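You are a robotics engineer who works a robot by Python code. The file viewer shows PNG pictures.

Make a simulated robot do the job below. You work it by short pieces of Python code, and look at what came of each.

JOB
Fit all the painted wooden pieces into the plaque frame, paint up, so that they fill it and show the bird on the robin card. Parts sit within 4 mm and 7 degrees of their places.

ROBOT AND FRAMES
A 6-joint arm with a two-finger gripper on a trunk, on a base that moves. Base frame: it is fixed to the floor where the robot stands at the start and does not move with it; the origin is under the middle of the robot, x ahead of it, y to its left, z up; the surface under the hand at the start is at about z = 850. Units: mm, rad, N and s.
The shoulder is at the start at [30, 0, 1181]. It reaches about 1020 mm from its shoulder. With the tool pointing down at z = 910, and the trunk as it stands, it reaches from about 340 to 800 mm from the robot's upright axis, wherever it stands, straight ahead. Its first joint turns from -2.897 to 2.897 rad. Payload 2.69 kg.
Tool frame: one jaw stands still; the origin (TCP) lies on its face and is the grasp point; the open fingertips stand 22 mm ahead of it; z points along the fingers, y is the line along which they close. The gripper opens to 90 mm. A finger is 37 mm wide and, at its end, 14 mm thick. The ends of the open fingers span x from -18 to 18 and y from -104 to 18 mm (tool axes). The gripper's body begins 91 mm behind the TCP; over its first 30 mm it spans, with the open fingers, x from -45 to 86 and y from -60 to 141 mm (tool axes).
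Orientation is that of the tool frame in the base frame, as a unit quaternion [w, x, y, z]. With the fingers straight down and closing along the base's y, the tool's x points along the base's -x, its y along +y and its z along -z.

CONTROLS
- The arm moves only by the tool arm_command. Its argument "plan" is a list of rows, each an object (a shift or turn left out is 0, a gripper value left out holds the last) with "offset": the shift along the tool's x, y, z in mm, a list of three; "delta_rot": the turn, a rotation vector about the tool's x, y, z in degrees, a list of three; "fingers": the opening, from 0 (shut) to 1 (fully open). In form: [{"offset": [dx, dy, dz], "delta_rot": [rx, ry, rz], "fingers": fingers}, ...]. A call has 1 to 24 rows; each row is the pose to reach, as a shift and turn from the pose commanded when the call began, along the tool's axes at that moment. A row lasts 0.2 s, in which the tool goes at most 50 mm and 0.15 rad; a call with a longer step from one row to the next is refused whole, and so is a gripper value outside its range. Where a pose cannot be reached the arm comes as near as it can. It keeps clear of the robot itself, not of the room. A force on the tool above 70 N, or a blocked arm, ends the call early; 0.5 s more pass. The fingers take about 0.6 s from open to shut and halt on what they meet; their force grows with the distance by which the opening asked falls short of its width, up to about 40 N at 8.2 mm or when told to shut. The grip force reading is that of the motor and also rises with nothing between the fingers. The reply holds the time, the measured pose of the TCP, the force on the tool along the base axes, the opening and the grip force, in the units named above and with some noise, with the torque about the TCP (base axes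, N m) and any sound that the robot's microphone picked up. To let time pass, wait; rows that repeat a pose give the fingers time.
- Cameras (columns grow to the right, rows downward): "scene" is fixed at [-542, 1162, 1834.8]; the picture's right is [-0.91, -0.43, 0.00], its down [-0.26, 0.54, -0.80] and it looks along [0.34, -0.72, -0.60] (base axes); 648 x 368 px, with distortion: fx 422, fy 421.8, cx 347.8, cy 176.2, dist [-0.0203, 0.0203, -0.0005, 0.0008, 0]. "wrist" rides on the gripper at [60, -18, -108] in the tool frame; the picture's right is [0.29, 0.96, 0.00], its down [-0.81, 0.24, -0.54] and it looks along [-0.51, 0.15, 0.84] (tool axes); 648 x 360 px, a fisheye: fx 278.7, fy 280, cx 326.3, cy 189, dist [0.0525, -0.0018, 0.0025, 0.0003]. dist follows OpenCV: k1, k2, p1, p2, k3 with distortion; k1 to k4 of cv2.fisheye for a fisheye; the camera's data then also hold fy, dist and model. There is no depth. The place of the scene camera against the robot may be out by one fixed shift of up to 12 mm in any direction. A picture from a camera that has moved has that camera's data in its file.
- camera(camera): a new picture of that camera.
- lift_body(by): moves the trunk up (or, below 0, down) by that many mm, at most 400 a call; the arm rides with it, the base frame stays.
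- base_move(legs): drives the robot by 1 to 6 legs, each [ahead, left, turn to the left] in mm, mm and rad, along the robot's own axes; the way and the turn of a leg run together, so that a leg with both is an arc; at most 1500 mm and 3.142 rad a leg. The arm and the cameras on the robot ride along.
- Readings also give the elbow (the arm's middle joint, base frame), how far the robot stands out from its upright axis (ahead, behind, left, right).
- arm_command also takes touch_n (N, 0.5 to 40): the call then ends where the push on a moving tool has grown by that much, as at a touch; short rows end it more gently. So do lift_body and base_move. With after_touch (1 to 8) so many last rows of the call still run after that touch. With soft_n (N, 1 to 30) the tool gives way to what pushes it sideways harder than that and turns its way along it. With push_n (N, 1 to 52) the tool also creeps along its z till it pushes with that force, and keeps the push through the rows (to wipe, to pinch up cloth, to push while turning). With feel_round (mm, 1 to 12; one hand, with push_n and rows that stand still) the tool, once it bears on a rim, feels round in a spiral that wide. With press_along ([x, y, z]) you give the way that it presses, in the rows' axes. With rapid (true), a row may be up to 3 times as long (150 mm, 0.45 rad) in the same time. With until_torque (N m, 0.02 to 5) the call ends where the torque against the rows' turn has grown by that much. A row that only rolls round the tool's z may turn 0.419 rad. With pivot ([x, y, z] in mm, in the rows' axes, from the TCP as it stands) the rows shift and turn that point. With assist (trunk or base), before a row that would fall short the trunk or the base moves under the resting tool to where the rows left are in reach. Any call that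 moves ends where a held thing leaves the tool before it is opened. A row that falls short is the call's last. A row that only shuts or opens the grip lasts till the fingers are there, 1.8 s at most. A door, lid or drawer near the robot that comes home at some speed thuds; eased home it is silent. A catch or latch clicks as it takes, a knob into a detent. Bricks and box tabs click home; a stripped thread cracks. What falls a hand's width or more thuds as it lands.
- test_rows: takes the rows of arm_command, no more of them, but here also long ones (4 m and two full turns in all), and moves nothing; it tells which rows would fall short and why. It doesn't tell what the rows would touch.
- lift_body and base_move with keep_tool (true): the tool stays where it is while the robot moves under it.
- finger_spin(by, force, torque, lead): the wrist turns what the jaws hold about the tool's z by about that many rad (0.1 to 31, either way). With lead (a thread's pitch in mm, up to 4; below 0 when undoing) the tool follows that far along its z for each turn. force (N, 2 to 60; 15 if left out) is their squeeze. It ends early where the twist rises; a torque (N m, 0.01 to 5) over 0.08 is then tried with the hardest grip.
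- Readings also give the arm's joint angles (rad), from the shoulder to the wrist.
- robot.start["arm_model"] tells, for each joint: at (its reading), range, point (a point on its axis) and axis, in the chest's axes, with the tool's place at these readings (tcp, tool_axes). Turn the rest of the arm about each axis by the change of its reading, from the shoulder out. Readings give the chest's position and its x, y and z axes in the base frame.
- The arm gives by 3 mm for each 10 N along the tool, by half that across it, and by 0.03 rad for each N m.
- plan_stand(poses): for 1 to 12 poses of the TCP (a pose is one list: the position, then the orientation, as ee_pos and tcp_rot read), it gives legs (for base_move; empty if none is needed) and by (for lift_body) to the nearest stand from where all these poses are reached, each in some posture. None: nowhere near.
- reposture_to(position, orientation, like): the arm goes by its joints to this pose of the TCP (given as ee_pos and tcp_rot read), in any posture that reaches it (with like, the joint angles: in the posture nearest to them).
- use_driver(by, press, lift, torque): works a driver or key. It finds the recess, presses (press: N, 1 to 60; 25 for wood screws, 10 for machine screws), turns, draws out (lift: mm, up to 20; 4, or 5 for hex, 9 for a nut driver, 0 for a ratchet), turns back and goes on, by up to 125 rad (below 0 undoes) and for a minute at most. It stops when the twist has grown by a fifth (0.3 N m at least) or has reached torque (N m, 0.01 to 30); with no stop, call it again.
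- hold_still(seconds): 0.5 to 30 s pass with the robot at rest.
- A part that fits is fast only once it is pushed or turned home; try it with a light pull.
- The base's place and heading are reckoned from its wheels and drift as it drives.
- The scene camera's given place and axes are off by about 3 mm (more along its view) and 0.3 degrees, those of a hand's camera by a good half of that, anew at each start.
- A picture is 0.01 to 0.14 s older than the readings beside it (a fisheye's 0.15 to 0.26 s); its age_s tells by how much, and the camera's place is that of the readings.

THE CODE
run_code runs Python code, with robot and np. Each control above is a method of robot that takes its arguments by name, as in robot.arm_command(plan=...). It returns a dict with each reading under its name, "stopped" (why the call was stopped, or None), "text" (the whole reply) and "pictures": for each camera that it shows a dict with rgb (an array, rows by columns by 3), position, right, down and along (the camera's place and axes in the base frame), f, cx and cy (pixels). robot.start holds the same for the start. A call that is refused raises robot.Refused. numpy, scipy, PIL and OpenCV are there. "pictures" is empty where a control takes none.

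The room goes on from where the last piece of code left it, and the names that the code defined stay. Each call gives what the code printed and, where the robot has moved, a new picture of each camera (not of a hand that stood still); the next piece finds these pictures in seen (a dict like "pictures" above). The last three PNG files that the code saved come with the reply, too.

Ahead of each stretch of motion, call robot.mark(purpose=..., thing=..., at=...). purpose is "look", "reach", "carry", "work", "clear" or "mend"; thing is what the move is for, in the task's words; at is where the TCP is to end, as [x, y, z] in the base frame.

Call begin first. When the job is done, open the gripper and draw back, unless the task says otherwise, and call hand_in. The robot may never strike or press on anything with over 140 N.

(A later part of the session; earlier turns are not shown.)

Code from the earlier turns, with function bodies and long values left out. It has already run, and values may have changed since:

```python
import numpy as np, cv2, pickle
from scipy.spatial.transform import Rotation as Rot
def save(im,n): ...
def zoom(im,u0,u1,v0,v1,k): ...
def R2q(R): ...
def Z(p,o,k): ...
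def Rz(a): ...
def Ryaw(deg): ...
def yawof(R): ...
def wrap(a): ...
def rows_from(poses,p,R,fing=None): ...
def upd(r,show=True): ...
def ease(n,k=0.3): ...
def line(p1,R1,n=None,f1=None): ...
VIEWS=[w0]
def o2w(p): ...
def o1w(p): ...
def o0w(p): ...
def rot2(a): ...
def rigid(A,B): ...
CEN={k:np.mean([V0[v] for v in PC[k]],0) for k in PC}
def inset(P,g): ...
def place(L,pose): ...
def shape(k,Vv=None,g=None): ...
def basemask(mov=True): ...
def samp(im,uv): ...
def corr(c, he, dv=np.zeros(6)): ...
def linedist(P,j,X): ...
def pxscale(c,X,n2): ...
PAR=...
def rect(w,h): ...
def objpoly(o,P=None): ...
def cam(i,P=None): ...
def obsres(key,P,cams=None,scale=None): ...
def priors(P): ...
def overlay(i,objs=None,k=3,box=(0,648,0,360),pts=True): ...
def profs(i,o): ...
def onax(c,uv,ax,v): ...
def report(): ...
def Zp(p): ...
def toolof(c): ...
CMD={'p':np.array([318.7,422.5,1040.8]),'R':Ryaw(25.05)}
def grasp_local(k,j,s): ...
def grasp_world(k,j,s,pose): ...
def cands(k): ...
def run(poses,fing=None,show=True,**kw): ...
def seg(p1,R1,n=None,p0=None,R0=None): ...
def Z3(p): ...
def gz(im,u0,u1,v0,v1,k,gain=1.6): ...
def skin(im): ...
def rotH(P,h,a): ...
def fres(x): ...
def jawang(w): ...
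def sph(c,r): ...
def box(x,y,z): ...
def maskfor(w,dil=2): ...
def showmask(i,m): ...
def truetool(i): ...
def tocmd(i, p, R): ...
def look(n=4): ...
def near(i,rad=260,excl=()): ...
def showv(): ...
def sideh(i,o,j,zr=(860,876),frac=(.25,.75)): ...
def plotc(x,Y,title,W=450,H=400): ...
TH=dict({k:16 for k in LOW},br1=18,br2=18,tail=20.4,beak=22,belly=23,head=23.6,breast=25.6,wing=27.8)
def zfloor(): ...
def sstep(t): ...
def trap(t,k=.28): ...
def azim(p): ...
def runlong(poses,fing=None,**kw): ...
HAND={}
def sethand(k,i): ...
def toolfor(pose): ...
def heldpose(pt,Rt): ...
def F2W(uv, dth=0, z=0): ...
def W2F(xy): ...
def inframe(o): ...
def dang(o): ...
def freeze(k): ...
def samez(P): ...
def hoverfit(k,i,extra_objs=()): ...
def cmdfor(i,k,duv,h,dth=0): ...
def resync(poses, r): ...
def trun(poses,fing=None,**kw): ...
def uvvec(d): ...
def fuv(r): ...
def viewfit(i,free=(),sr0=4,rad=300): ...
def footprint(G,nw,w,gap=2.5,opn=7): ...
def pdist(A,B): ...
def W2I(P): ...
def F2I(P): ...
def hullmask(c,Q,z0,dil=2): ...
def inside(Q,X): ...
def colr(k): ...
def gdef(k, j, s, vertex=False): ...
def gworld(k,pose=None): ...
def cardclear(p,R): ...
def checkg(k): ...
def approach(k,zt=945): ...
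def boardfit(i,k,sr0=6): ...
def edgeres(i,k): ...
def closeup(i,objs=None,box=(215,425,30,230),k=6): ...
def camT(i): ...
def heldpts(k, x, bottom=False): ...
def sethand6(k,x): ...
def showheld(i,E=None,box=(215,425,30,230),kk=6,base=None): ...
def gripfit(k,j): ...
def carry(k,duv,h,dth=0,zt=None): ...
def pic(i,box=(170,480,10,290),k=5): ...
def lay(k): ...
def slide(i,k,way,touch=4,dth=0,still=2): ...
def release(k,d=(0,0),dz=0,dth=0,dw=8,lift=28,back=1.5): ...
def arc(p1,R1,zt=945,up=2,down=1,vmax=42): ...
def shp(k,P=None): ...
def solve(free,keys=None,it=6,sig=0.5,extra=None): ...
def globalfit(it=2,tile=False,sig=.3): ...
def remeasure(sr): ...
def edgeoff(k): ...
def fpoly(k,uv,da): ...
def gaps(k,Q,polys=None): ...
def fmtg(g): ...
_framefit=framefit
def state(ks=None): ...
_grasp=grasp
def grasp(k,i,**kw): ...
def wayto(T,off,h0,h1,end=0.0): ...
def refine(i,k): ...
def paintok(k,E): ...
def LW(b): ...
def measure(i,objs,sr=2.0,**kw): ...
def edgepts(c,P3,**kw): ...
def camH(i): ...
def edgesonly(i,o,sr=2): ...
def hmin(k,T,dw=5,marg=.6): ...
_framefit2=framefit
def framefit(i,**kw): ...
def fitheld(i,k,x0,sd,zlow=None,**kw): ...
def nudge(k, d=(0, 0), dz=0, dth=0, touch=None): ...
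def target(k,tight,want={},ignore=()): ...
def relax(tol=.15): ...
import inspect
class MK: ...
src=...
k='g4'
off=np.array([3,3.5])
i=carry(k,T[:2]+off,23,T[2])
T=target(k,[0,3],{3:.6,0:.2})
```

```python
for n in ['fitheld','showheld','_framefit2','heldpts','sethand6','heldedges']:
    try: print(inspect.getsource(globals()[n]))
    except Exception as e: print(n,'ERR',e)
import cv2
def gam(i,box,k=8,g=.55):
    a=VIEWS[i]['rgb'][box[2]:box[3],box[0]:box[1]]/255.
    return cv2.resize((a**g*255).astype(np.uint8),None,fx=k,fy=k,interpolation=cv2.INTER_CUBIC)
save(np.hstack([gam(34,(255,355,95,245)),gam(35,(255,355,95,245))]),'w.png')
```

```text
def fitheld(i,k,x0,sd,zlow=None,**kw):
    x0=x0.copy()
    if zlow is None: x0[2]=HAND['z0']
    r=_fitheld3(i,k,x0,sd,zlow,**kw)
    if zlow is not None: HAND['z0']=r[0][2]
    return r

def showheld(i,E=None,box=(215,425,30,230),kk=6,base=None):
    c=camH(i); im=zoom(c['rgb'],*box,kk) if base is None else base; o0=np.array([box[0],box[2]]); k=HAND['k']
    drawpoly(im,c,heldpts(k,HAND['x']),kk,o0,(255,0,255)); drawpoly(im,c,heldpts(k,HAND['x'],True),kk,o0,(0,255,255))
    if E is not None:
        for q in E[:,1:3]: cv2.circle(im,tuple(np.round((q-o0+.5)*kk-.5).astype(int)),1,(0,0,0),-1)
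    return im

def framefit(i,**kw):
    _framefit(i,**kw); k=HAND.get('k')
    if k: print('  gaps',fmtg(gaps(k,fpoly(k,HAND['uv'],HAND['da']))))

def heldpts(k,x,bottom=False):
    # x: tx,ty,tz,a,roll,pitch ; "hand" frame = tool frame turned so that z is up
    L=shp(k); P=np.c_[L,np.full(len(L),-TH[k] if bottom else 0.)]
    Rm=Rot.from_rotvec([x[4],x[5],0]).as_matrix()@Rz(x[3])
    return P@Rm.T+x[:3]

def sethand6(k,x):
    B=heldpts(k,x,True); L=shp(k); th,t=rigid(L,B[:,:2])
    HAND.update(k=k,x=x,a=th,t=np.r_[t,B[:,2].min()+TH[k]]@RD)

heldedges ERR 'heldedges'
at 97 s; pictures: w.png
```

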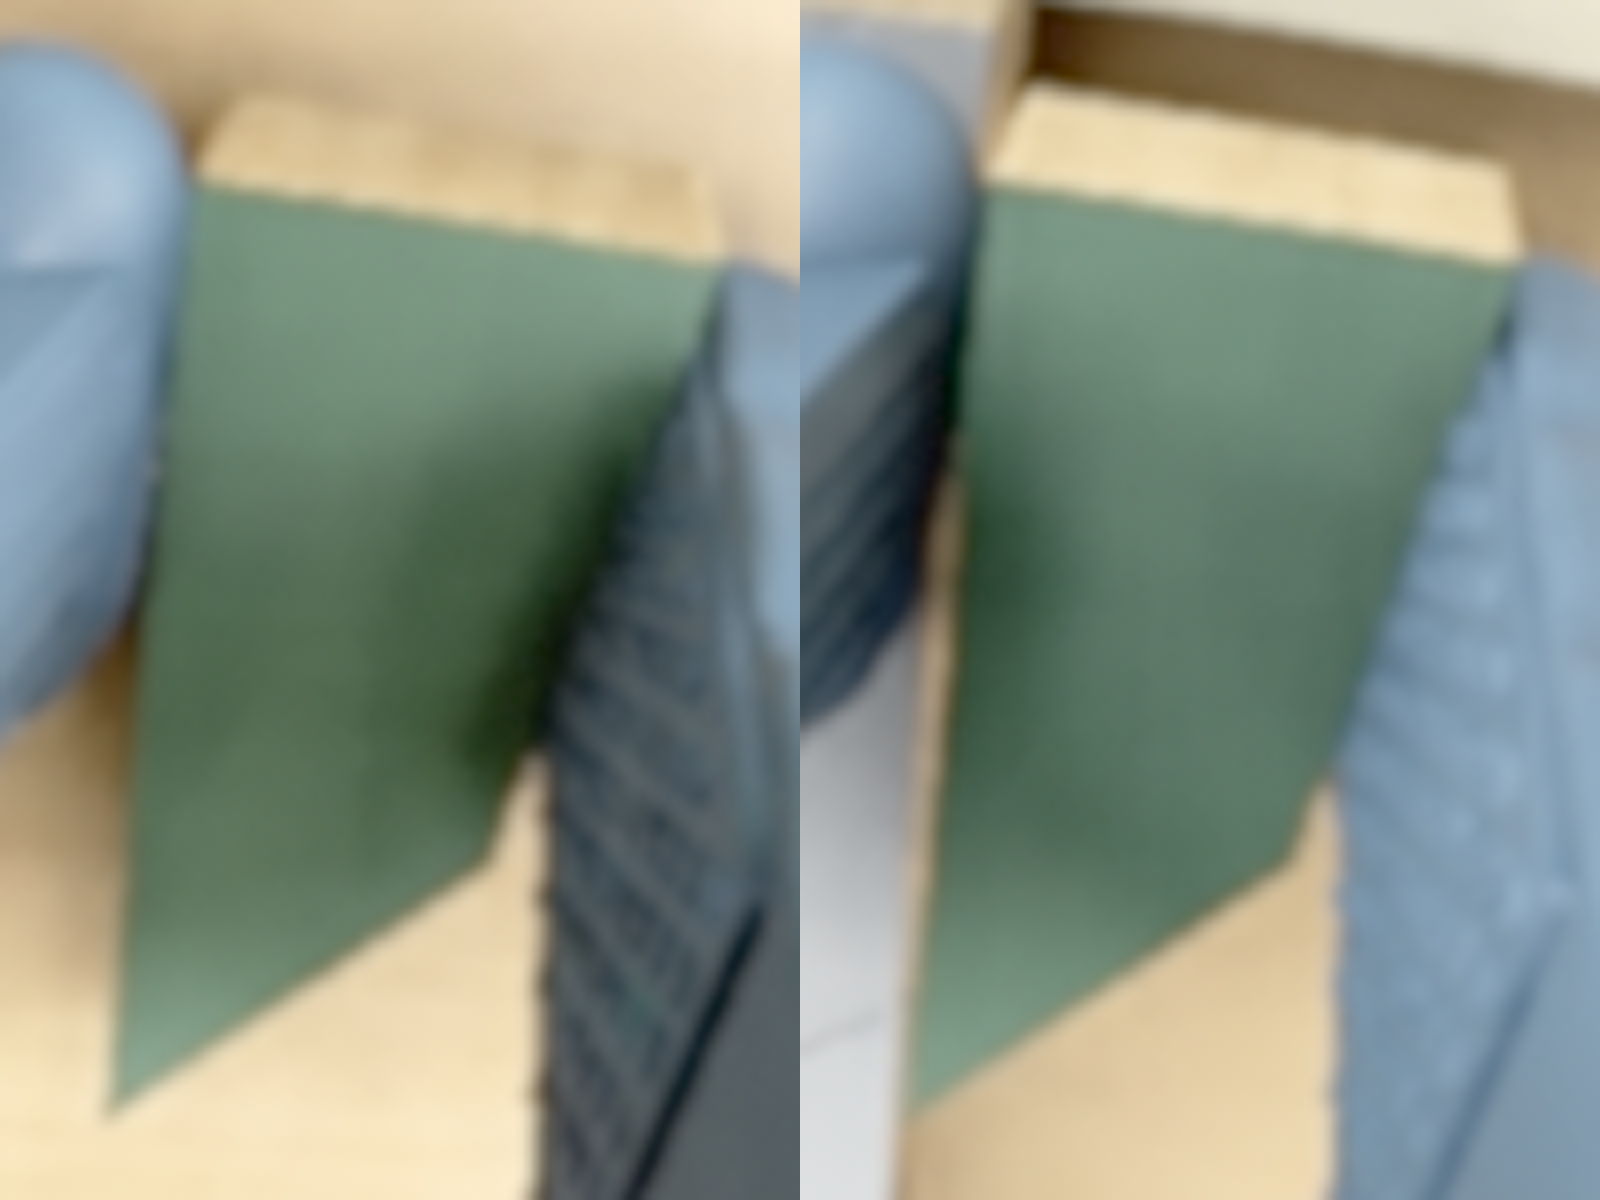

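```python
x=HAND['x'].copy(); x[:3]=[9.08,-13.82,-8.07]; x[3]+=np.radians(.8)
x,e,E,sd=fitheld(34,'g4',x,np.array([.3,.3,.25,.03,.03,.012])); print(x[:3],np.degrees(x[3:]),e); sethand6('g4',x)
src=inspect.getsource(_framefit).replace('def framefit(','def _framefit(').replace('np.array([.7,.7,.25,.02,.03,.012])','HSD')
HSD=np.array([.5,.25,.25,.003,.03,.012])
open('/tmp/_ff.py','w').write(src); exec(compile(src,'/tmp/_ff.py','exec'))
framefit(35); pic(35,box=(230,400,80,260),k=8); print(HAND['x'][:3],np.degrees(HAND['x'][3:]))
```

```text
[  9.02 -13.84  -7.94] [ 6.62 -1.31  0.78] 0.11434271590319674
 frame fit [  0.17 398.  ] dv [0.2 0.5 0.1] [-0.07 -0.05  0.04]
  g1 [0.7 0. ] -0.1°(22); g3 [0.1 0.1] -0.0°(32); g2 [ 0.5 -0.1] -0.0°(5); br1 [ 0.4 -0.5] -0.1°(22); br2 [-0.1 -0.2] 0.1°(80)
  held g4 rms 0.46 n 92 slip [ 0.02  0.38 -0.19] roll,pitch [-2.1  0.9] | underside uv [2.53 2.4 ] ang -0.20 above floor 22.0
  gaps 0-br1:3.0/2.9 3-wall:2.8/2.6
[  9.04 -13.46  -8.13] [ 6.34 -2.11  0.87]
at 97 s; pictures: w.png
```

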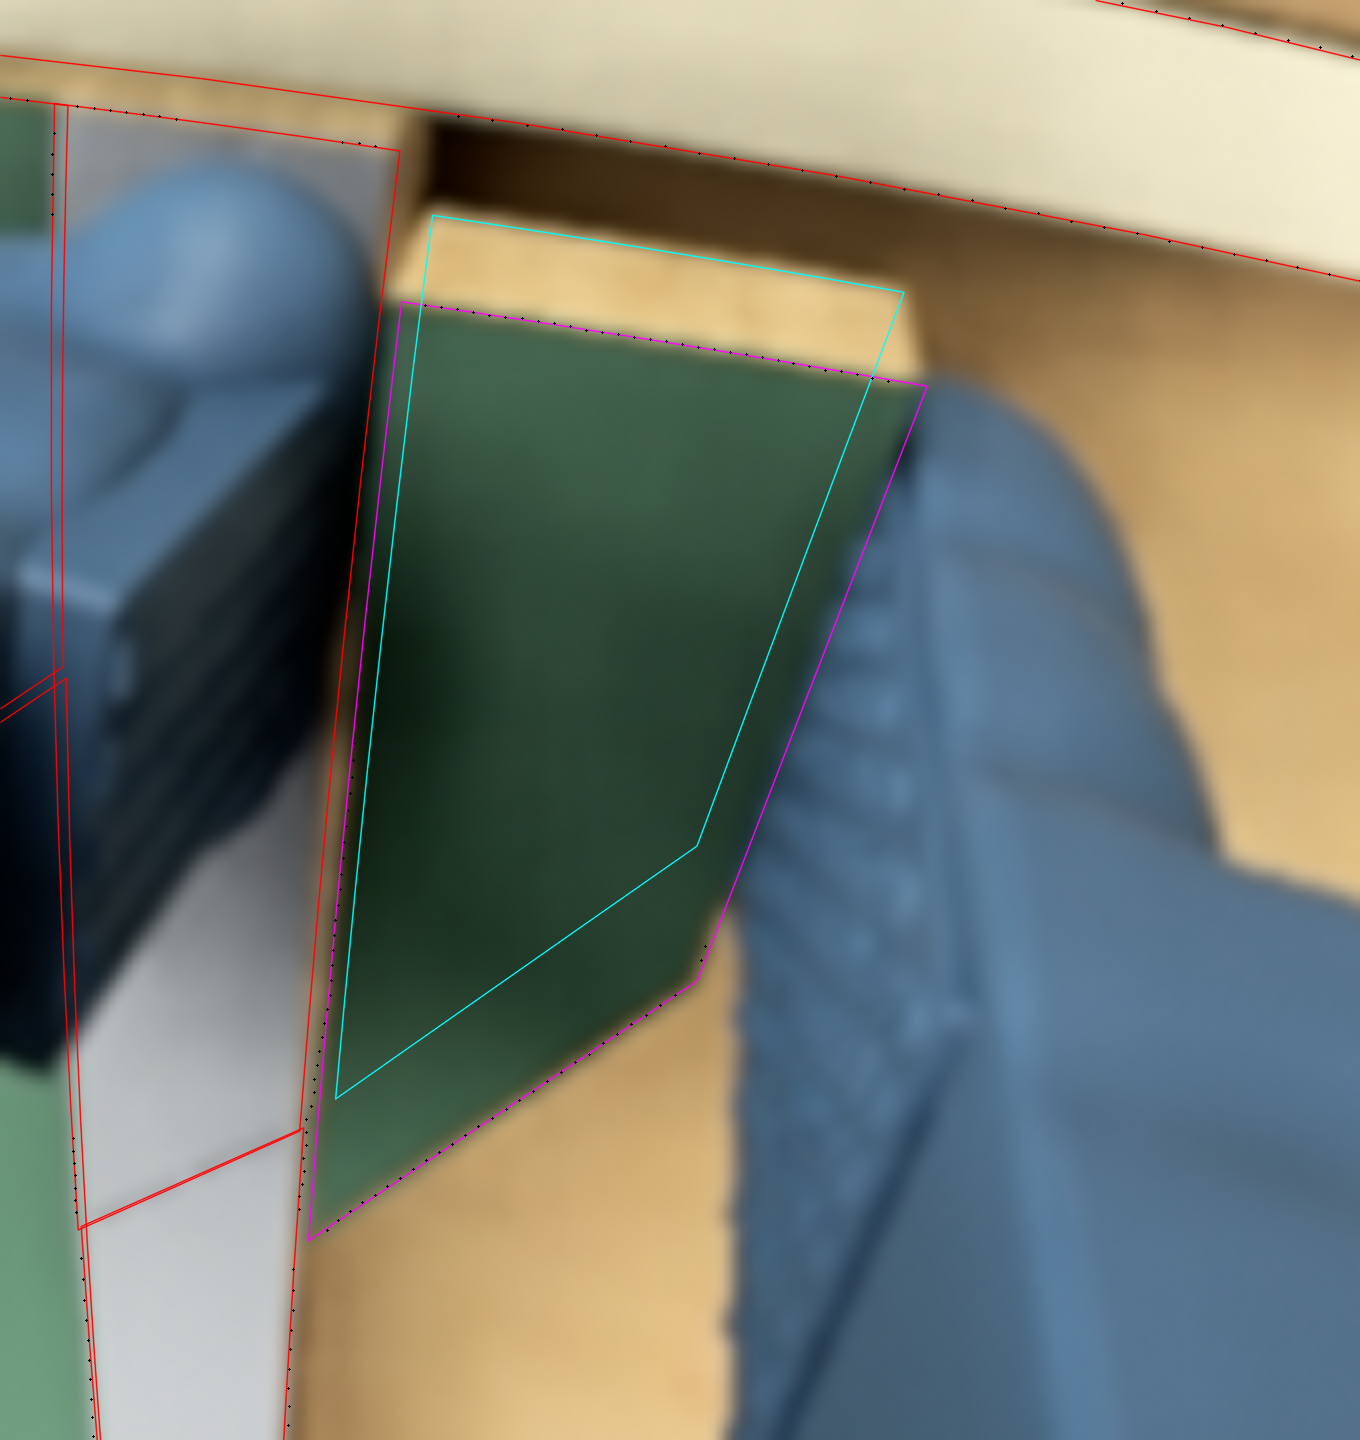

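```python
T=target(k,[0,3],{3:.9,0:.1}); hm=hmin(k,T,marg=.4)
i=slide(35,k,wayto(T,[2.0,2.5],22,hm,0),still=1); pic(i)
```

```text
target g4 [ 0.72 -0.44 -0.1 ] 0-br1:0.1/0.1 3-wall:1.0/0.8
 hmin moving 14.4 fixed 1.0
t 99.3 p [367.9, 369.4, 910.2] yaw -82.30 tilt [-0.09  0.08] F [-0.5, 0.6, -0.6] w 27.5 ff 9.9 q7 2.267 stop None []
  F uvz [-0.7  -0.34 -0.6 ] T [-0.01, 0.0, -0.02]
 view 36 tool [366.88 371.72 909.93] yaw -82.35 tilt [-0.01  0.07] | -cmd [-2.23  0.78 -1.13] [ 0.35 -0.52  0.17] | read-cam [ 1.02 -2.32  0.27]
 frame fit [  0.18 398.  ] dv [0.2 0.3 0.1] [ 0.01 -0.11 -0.02]
  g1 [0.7 0.1] -0.1°(18); g3 [0.1 0.1] -0.0°(30); g2 [ 0.5 -0.1] -0.0°(11); br1 [ 0.5 -0.6] -0.1°(15); br2 [-0.1 -0.3] 0.1°(82)
  held g4 rms 0.12 n 91 slip [ 0.05 -0.2   0.16] roll,pitch [-2.   0.5] | underside uv [ 0.17 -0.85] ang -0.20 above floor 14.6
  gaps 0-br1:-0.2/-0.3 3-wall:0.5/0.3
at 99 s; pictures: scene, wrist, w.png
```

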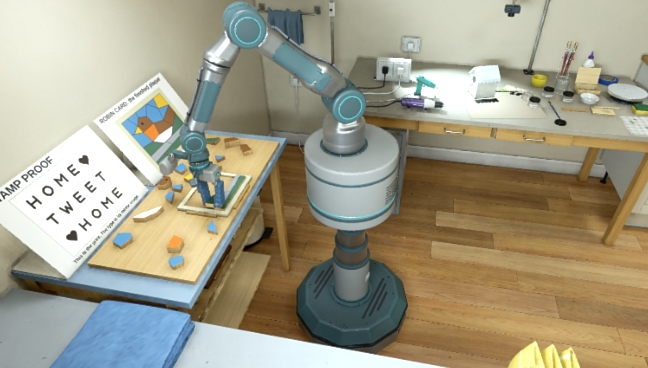

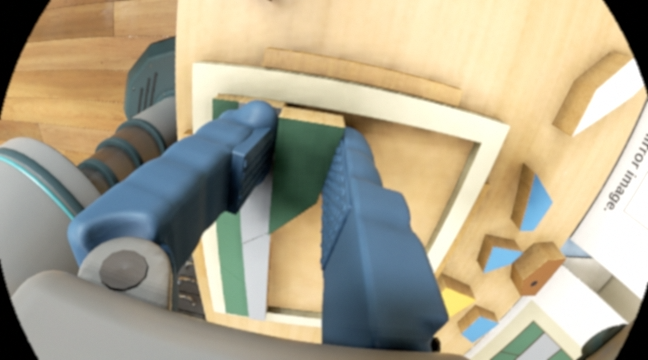

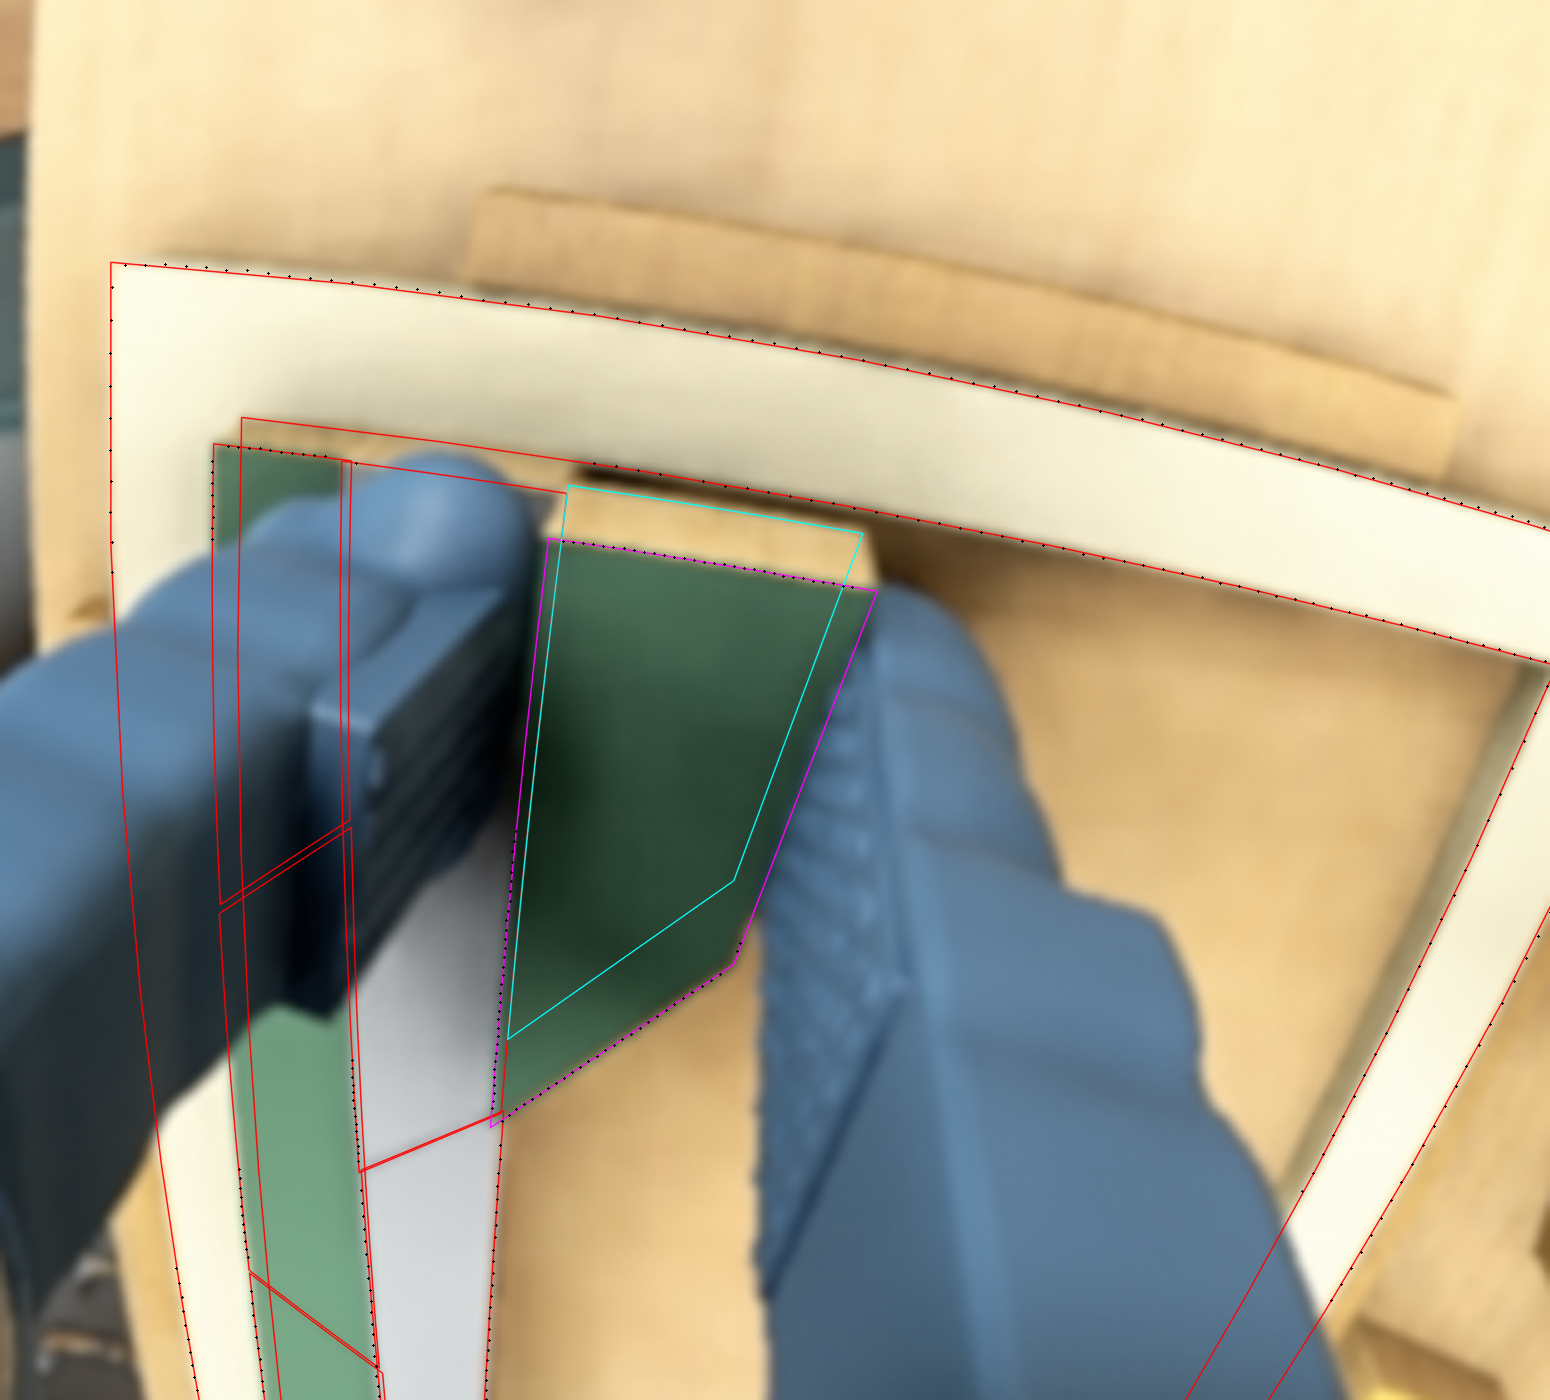

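```python
i=release(k,(.8,0.1),dw=5.5,lift=22); pic(i); relax(); state()
```

```text
t 99.8 p [367.9, 369.3, 910.2] yaw -82.30 tilt [-0.09  0.08] F [1.2, 0.0, -0.6] w 27.5 ff 9.7 q7 2.267 stop None []
  F uvz [ 0.29  1.16 -0.6 ]
t 101.6 p [368.1, 367.6, 932.1] yaw -82.30 tilt [-0.09  0.08] F [0.9, -0.8, 0.7] w 32.3 ff 0.1 q7 2.262 stop None []
 view 37 tool [368.99 368.99 932.05] yaw -82.38 tilt [0.   0.06] | -cmd [-1.9  -1.39 -1.01] [ 0.34 -0.54  0.14] | read-cam [-0.89 -1.39  0.05]
 frame fit [  0.19 526.  ] dv [-0.6  0.7 -0.9] [ 0.02 -0.26  0.15]
  g1 [ 0.8 -0.2] -0.1°(19); g3 [-0.   0.1] -0.0°(31); g2 [ 0.5 -0.1] -0.0°(11); br1 [ 0.5 -0.1] -0.4°(85); br2 [ 0.  -0.4] 0.2°(85); g4 [ 0.4 -0.3] -0.3°(78)
 frame fit [  0.18 525.  ] dv [-0.3  0.8 -0.8] [ 0.01 -0.18  0.12]
  g1 [ 0.8 -0.1] -0.1°(19); g3 [-0.   0.1] 0.0°(31); g2 [ 0.5 -0.1] -0.0°(11); br1 [0.5 0. ] -0.6°(85); br2 [ 0.1 -0.3] 0.2°(85); g4 [ 0.4 -0.2] -0.3°(77)
   g1 [ 0.8 -0.1] -0.1° 0-wall:-0.1/-0.1 1-g2:0.9/0.9 2-br1:0.5/0.6 3-wall:0.8/0.8
   g3 [-0.   0.1] 0.0° 0-wall:-0.1/0.1 1-wall:0.8/0.7 2-br2:0.1/-0.2 3-g2:0.5/0.5
   g2 [ 0.5 -0.1] -0.1° 0-wall:-0.2/0.0 1-g3:0.5/0.5 2-br1:-0.0/0.2 2-br2:0.3/-0.0 3-g1:0.9/0.9
   br1 [ 0.4 -0. ] -0.5° 0-g1:0.6/0.5 0-g2:0.2/-0.0 1-br2:-0.1/-0.2 2-g4:-0.1/-0.3 3-wall:0.5/0.2
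   br2 [ 0.3 -0.3] 0.1° 0-g2:-0.0/0.3 0-g3:-0.2/0.1 1-wall:0.6/0.3 3-br1:-0.2/-0.1
   g4 [ 0.3 -0.1] -0.5° 0-br1:-0.3/-0.1 3-wall:0.7/0.4
at 102 s; pictures: scene, wrist, w.png
```

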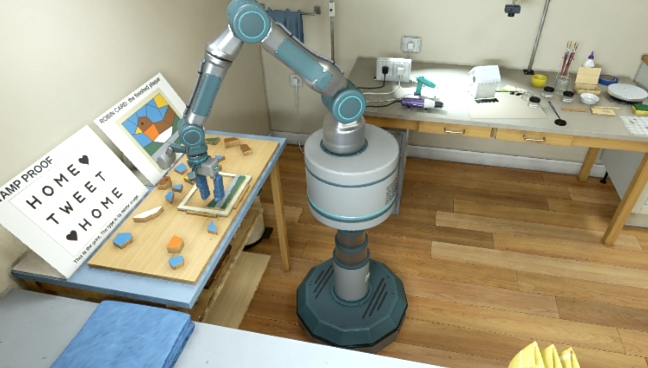

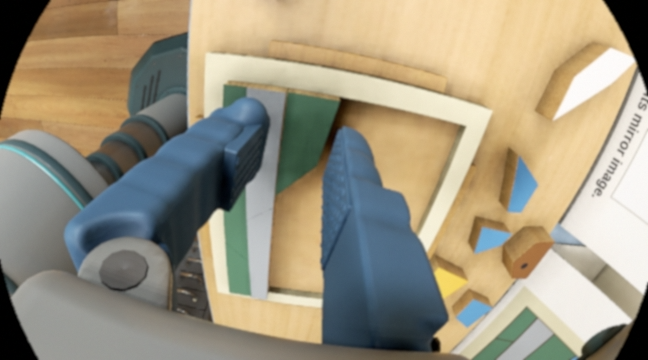

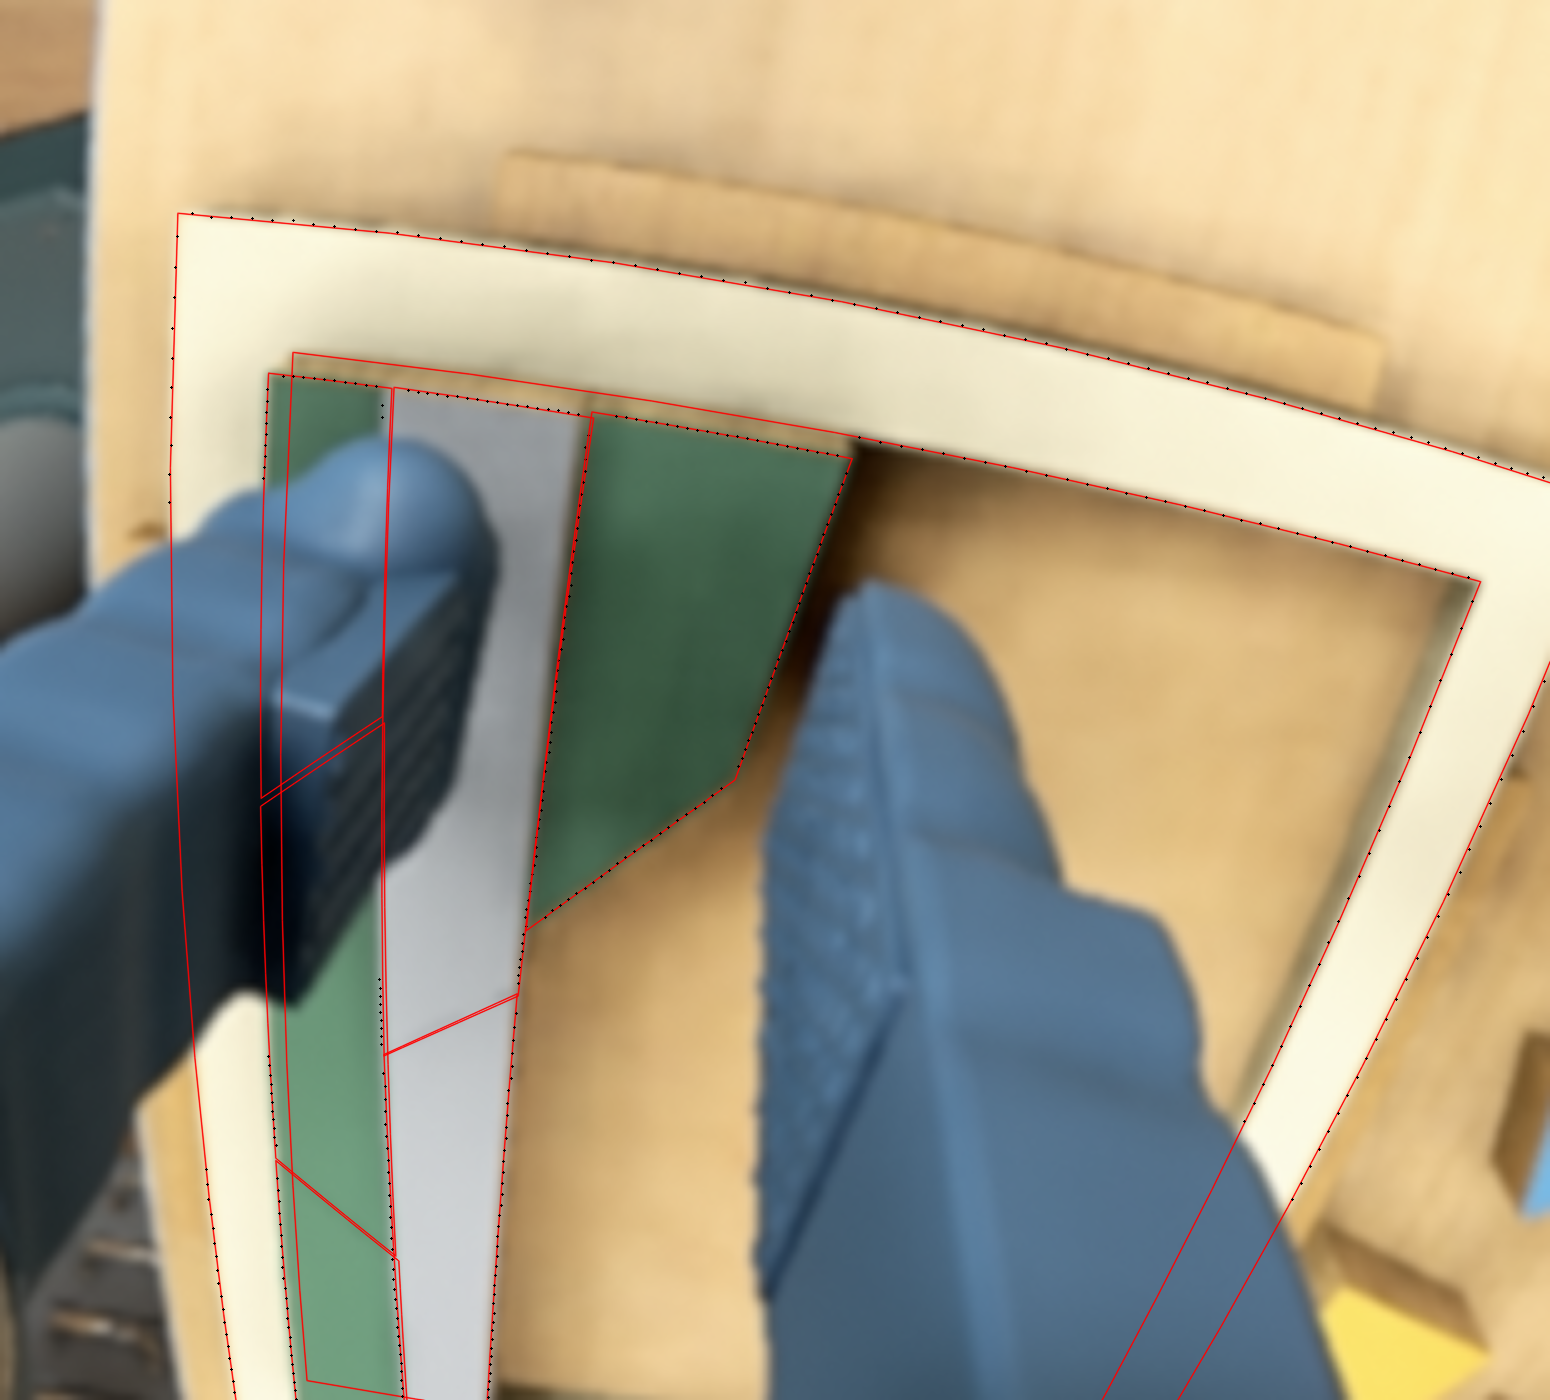

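```python
def setuv(k,u,v,a): PAR['p_'+k]=F2W(CEN[k]+[u,v],np.radians(a),PAR['p_'+k][3])
setuv('br1',.4,-.45,-.1); setuv('br2',0,-.25,.1); setuv('g4',.4,-.35,-.25)
CMD['p']=CMD['p']+[-1.2,0,-.7]; CMD['R']=Rot.from_rotvec(np.radians([.25,-.35,.1])).as_matrix()@CMD['R']
k='g5'; cands(k); checkg(k)
i=approach(k); refine(i,k); save(overlay(i),'w.png')
```

```text
g5 0 C3 C4 len 75 cen s 50 [('D4', 76, (39.9)), ('D3', 30, (17.5))] pick yaw 9 place yaw 104 az 4
g5 1 C4 D4 len 40 cen s 13 [('C3', -2, (74.8)), ('D3', 16, (44.9))] pick yaw 98 place yaw -167 az 4
g5 2 D4 D3 len 51 cen s 35 [('C3', 86, (2.3)), ('C4', 19, (35.4))] pick yaw -145 place yaw -50 az 4
g5 3 D3 C3 len 35 cen s -15 [('C4', -30, (37.4)), ('D4', -51, (3.3))] pick yaw -141 place yaw -46 az 4
g5 w 35.4 pick r 635 yaw -145 q7 146 place r 469 yaw -50 q7 78 fixed wing 45.6 moving wing 21.0 card 61
t 106.1 p [633.3, 13.7, 917.4] yaw -144.62 tilt [-0.07  0.22] F [-1.3, 0.6, 0.4] w 45.8 ff 0.1 q7 2.545 stop None []
 view 38 tool [635.6   16.23 916.93] yaw -144.61 tilt [-0.17 -0.02] | -cmd [-0.69  0.22  0.38] [-0.02  0.17 -0.02] | read-cam [-2.3  -2.53  0.47]
 fit [   0.28 1988.  ] g5 pts 166 edge res mm {0: 0.1, 1: 0.1, 2: 0.31, 3: -0.05} moved [-0.16 -0.07  0.35] dv [-0.6 -0.9  0.1]
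 in tool [[67.3, -5.4, 35.8], [0.3, -38.7, 36.2], [-18.3, -3.4, 36.2], [32.4, -3.2, 35.9]]
 global [   0.22 6786.  ] fd [189.86 151.94 220.51 182.87] g5 {0: -0.0, 1: -0.01, 2: -0.01, 3: -0.01} top 16.0 edge off [[-0.1, 0.2], [-0.7, -0.4], [0.2, -0.1], [-0.1, -0.3]]
at 106 s; pictures: scene, wrist, w.png
```

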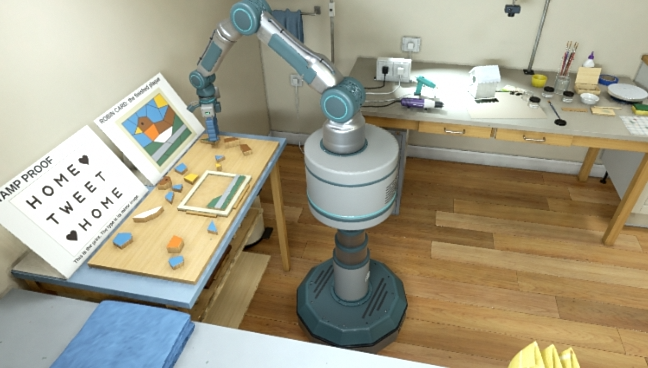

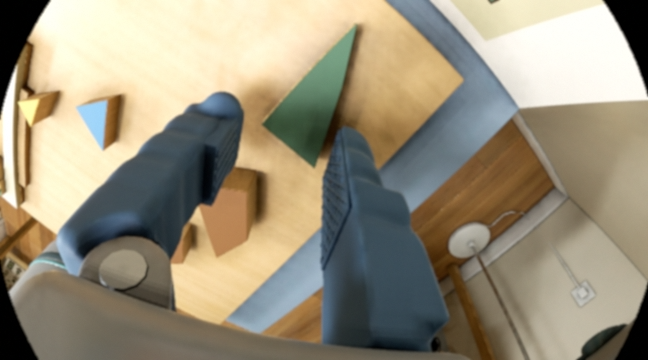

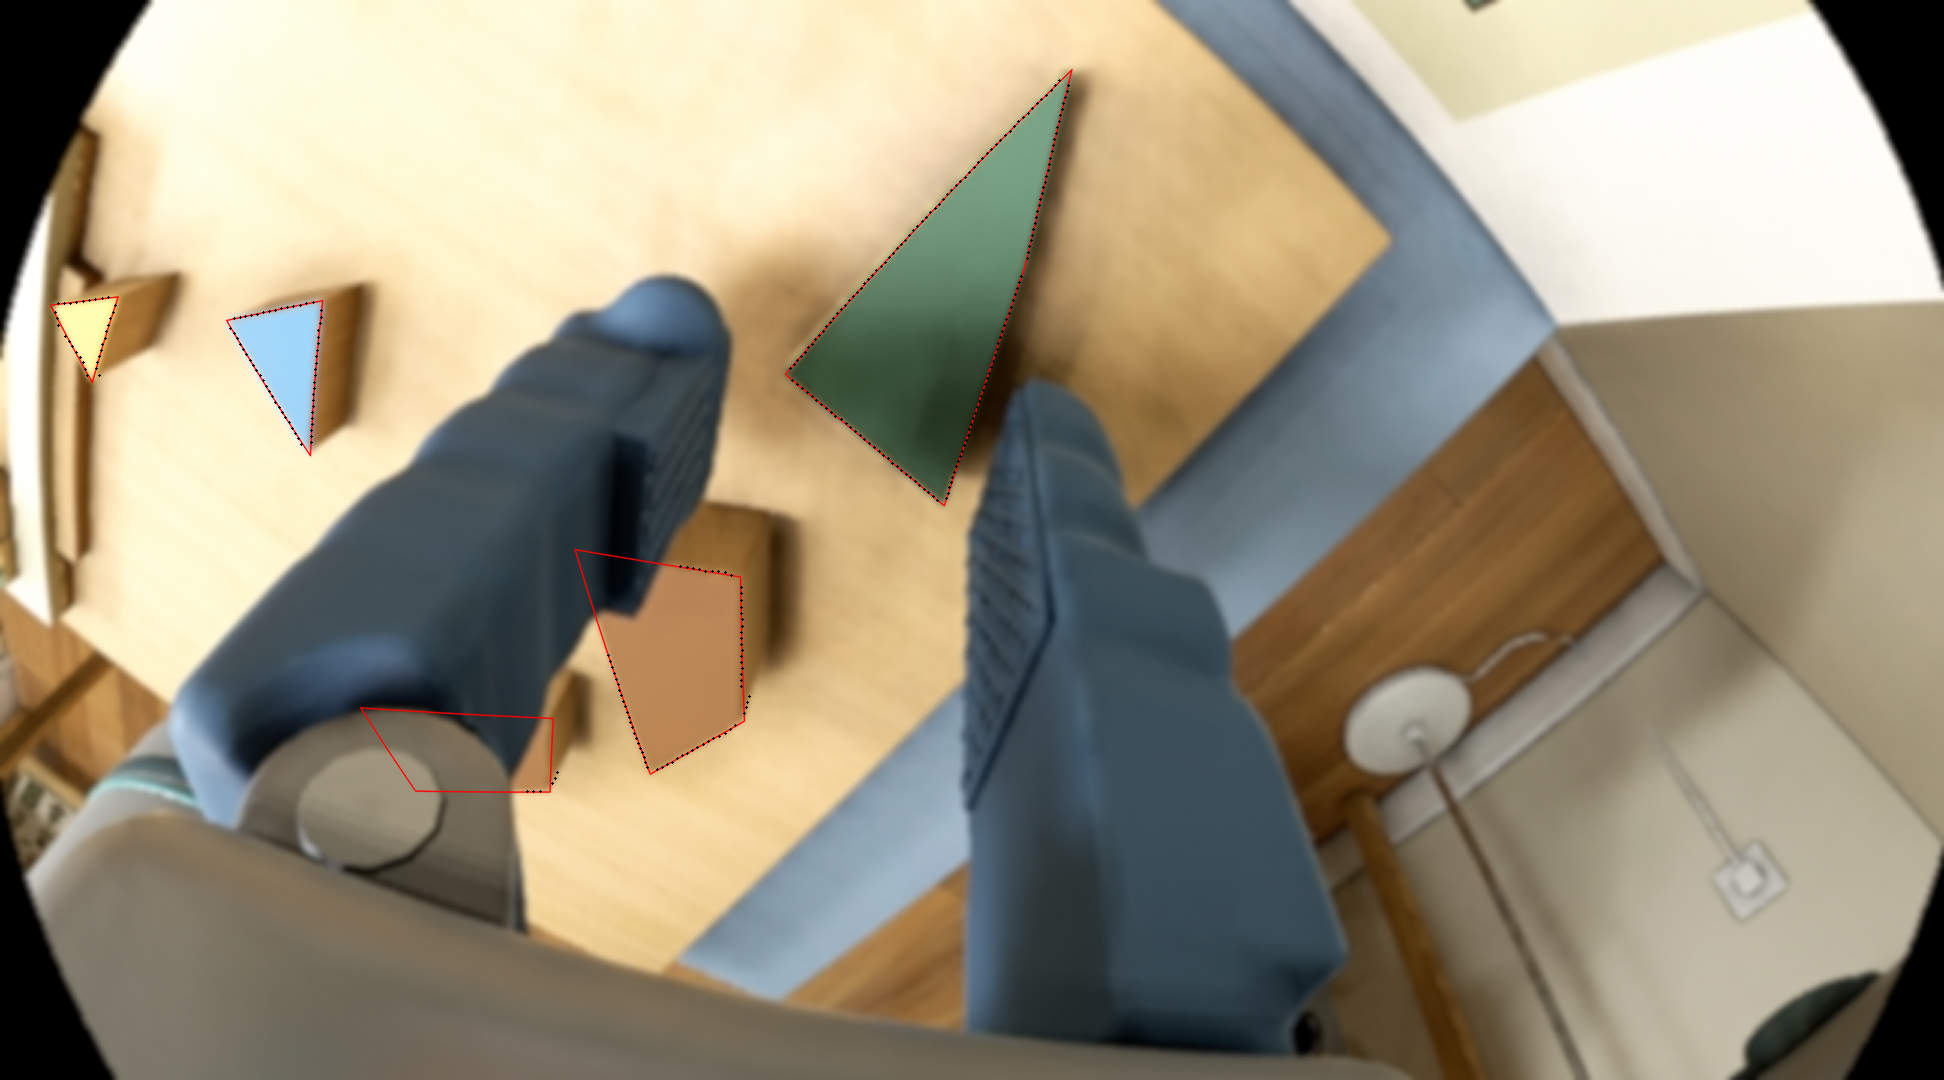

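```python
j=grasp(k,i,ztop=11,gap=1.6,sq=3.5)
```

```text
t 108.3 p [634.0, 15.2, 891.5] yaw -145.09 tilt [0.18 0.18] F [0.4, 0.3, 0.0] w 35.5 ff 12.2 q7 2.55 stop None []
 view 39 tool [637.64  17.47 890.99] yaw -145.11 tilt [0.23 0.2 ] | -cmd [ 1.14 -0.5   0.03] [ 0.16 -0.08  0.12] | read-cam [-3.64 -2.27  0.51]
 held [  0.08 139.  ] {0: 0.01, 1: 0.02, 2: -0.01, 3: 0.02} in tool [[64.1, -3.4, 10.5], [-2.7, -35.7, 10.2], [-20.3, 0.8, 10.1], [29.4, 0.4, 10.3]]
 grip: rms 0.08 n 139 t [-22.13  -9.23 -10.24] roll,pitch [-1.3 -0.5] sd [0.08 0.04 0.18] [0.1 0.7 0.3] top z [10.8  9.4 10.1 10.5]
at 108 s; pictures: scene, wrist, w.png
```

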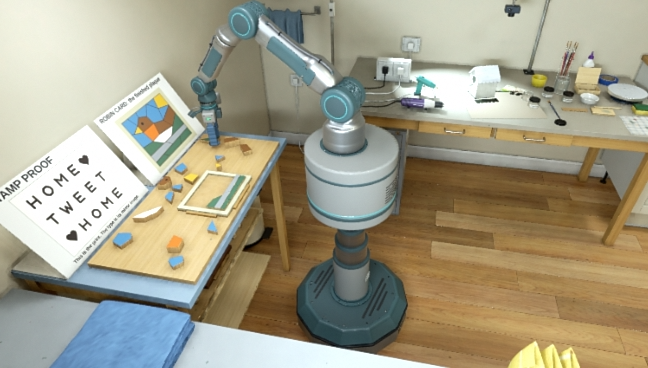

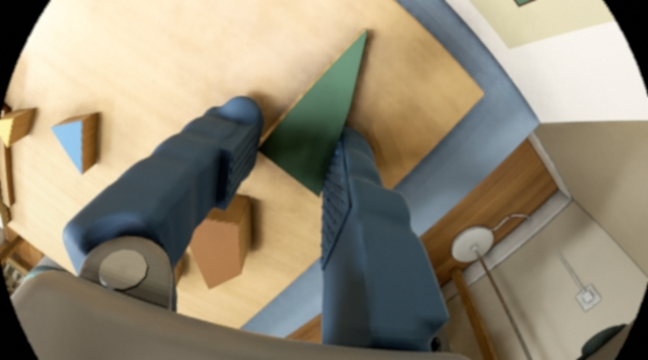

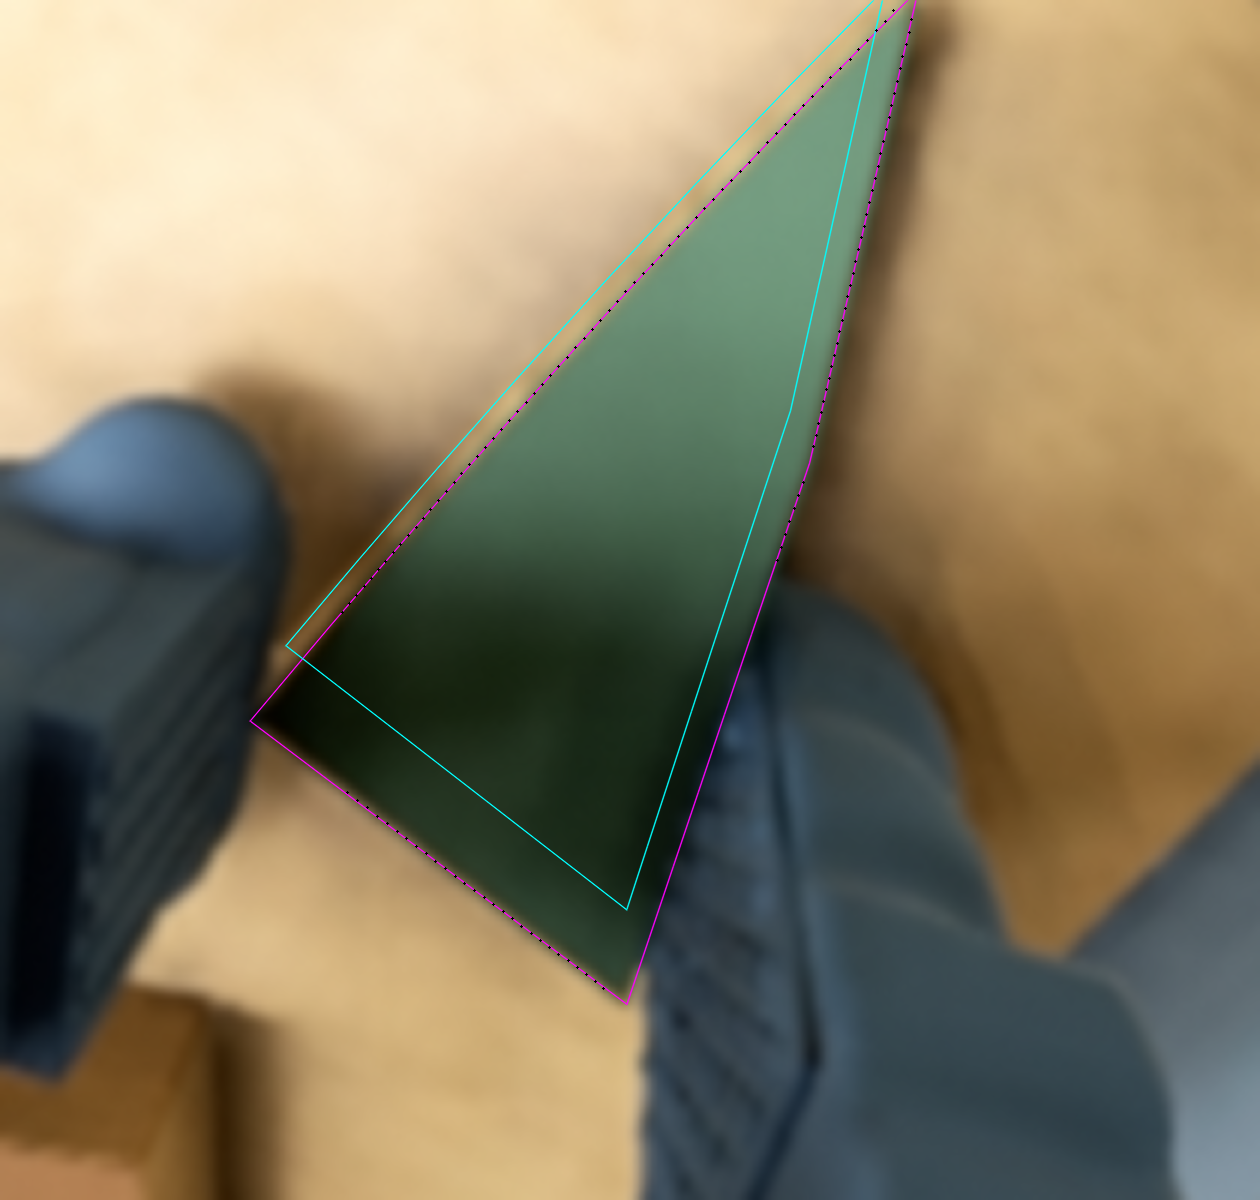

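```python
T=target(k,[0,1],{1:.8,0:.1}); off=np.array([-2.5,3])
i=carry(k,T[:2]+off,23,T[2]); pic(i)
T=target(k,[0,1],{1:.8,0:.1}); hm=hmin(k,T,marg=.4)
```

```text
target g5 [ 0.41 -0.37  0.33] 0-br2:0.1/0.1 1-wall:0.8/0.8
t 113.5 p [409.9, 229.7, 920.3] yaw -49.95 tilt [-0.21  0.1 ] F [0.0, 0.4, -1.3] w 35.5 ff 12.5 q7 1.417 stop None []
 view 40 tool [409.98 231.26 919.75] yaw -49.93 tilt [-0.04  0.04] | -cmd [-1.11  0.49 -0.99] [0.04 0.04 0.05] | read-cam [-0.08 -1.56  0.55]
 frame fit [  0.14 360.  ] dv [-0.4  1.2  0.7] [-0.07  0.06 -0.07]
  g3 [ 0.3 -0. ] -0.1°(62); br2 [-0.1 -0.1] 0.1°(105)
  held g5 rms 0.12 n 153 slip [ 0.17 -0.   -0.14] roll,pitch [-1.1 -0.6] | underside uv [-3.81  1.47] ang 0.29 above floor 22.5
  gaps 0-br2:1.8/1.8 1-wall:5.0/5.0
 target g5 [ 0.41 -0.2   0.32] 0-br2:0.1/0.1 1-wall:0.8/0.8
 hmin moving 12.4 fixed -1.1
at 114 s; pictures: scene, wrist, w.png
```

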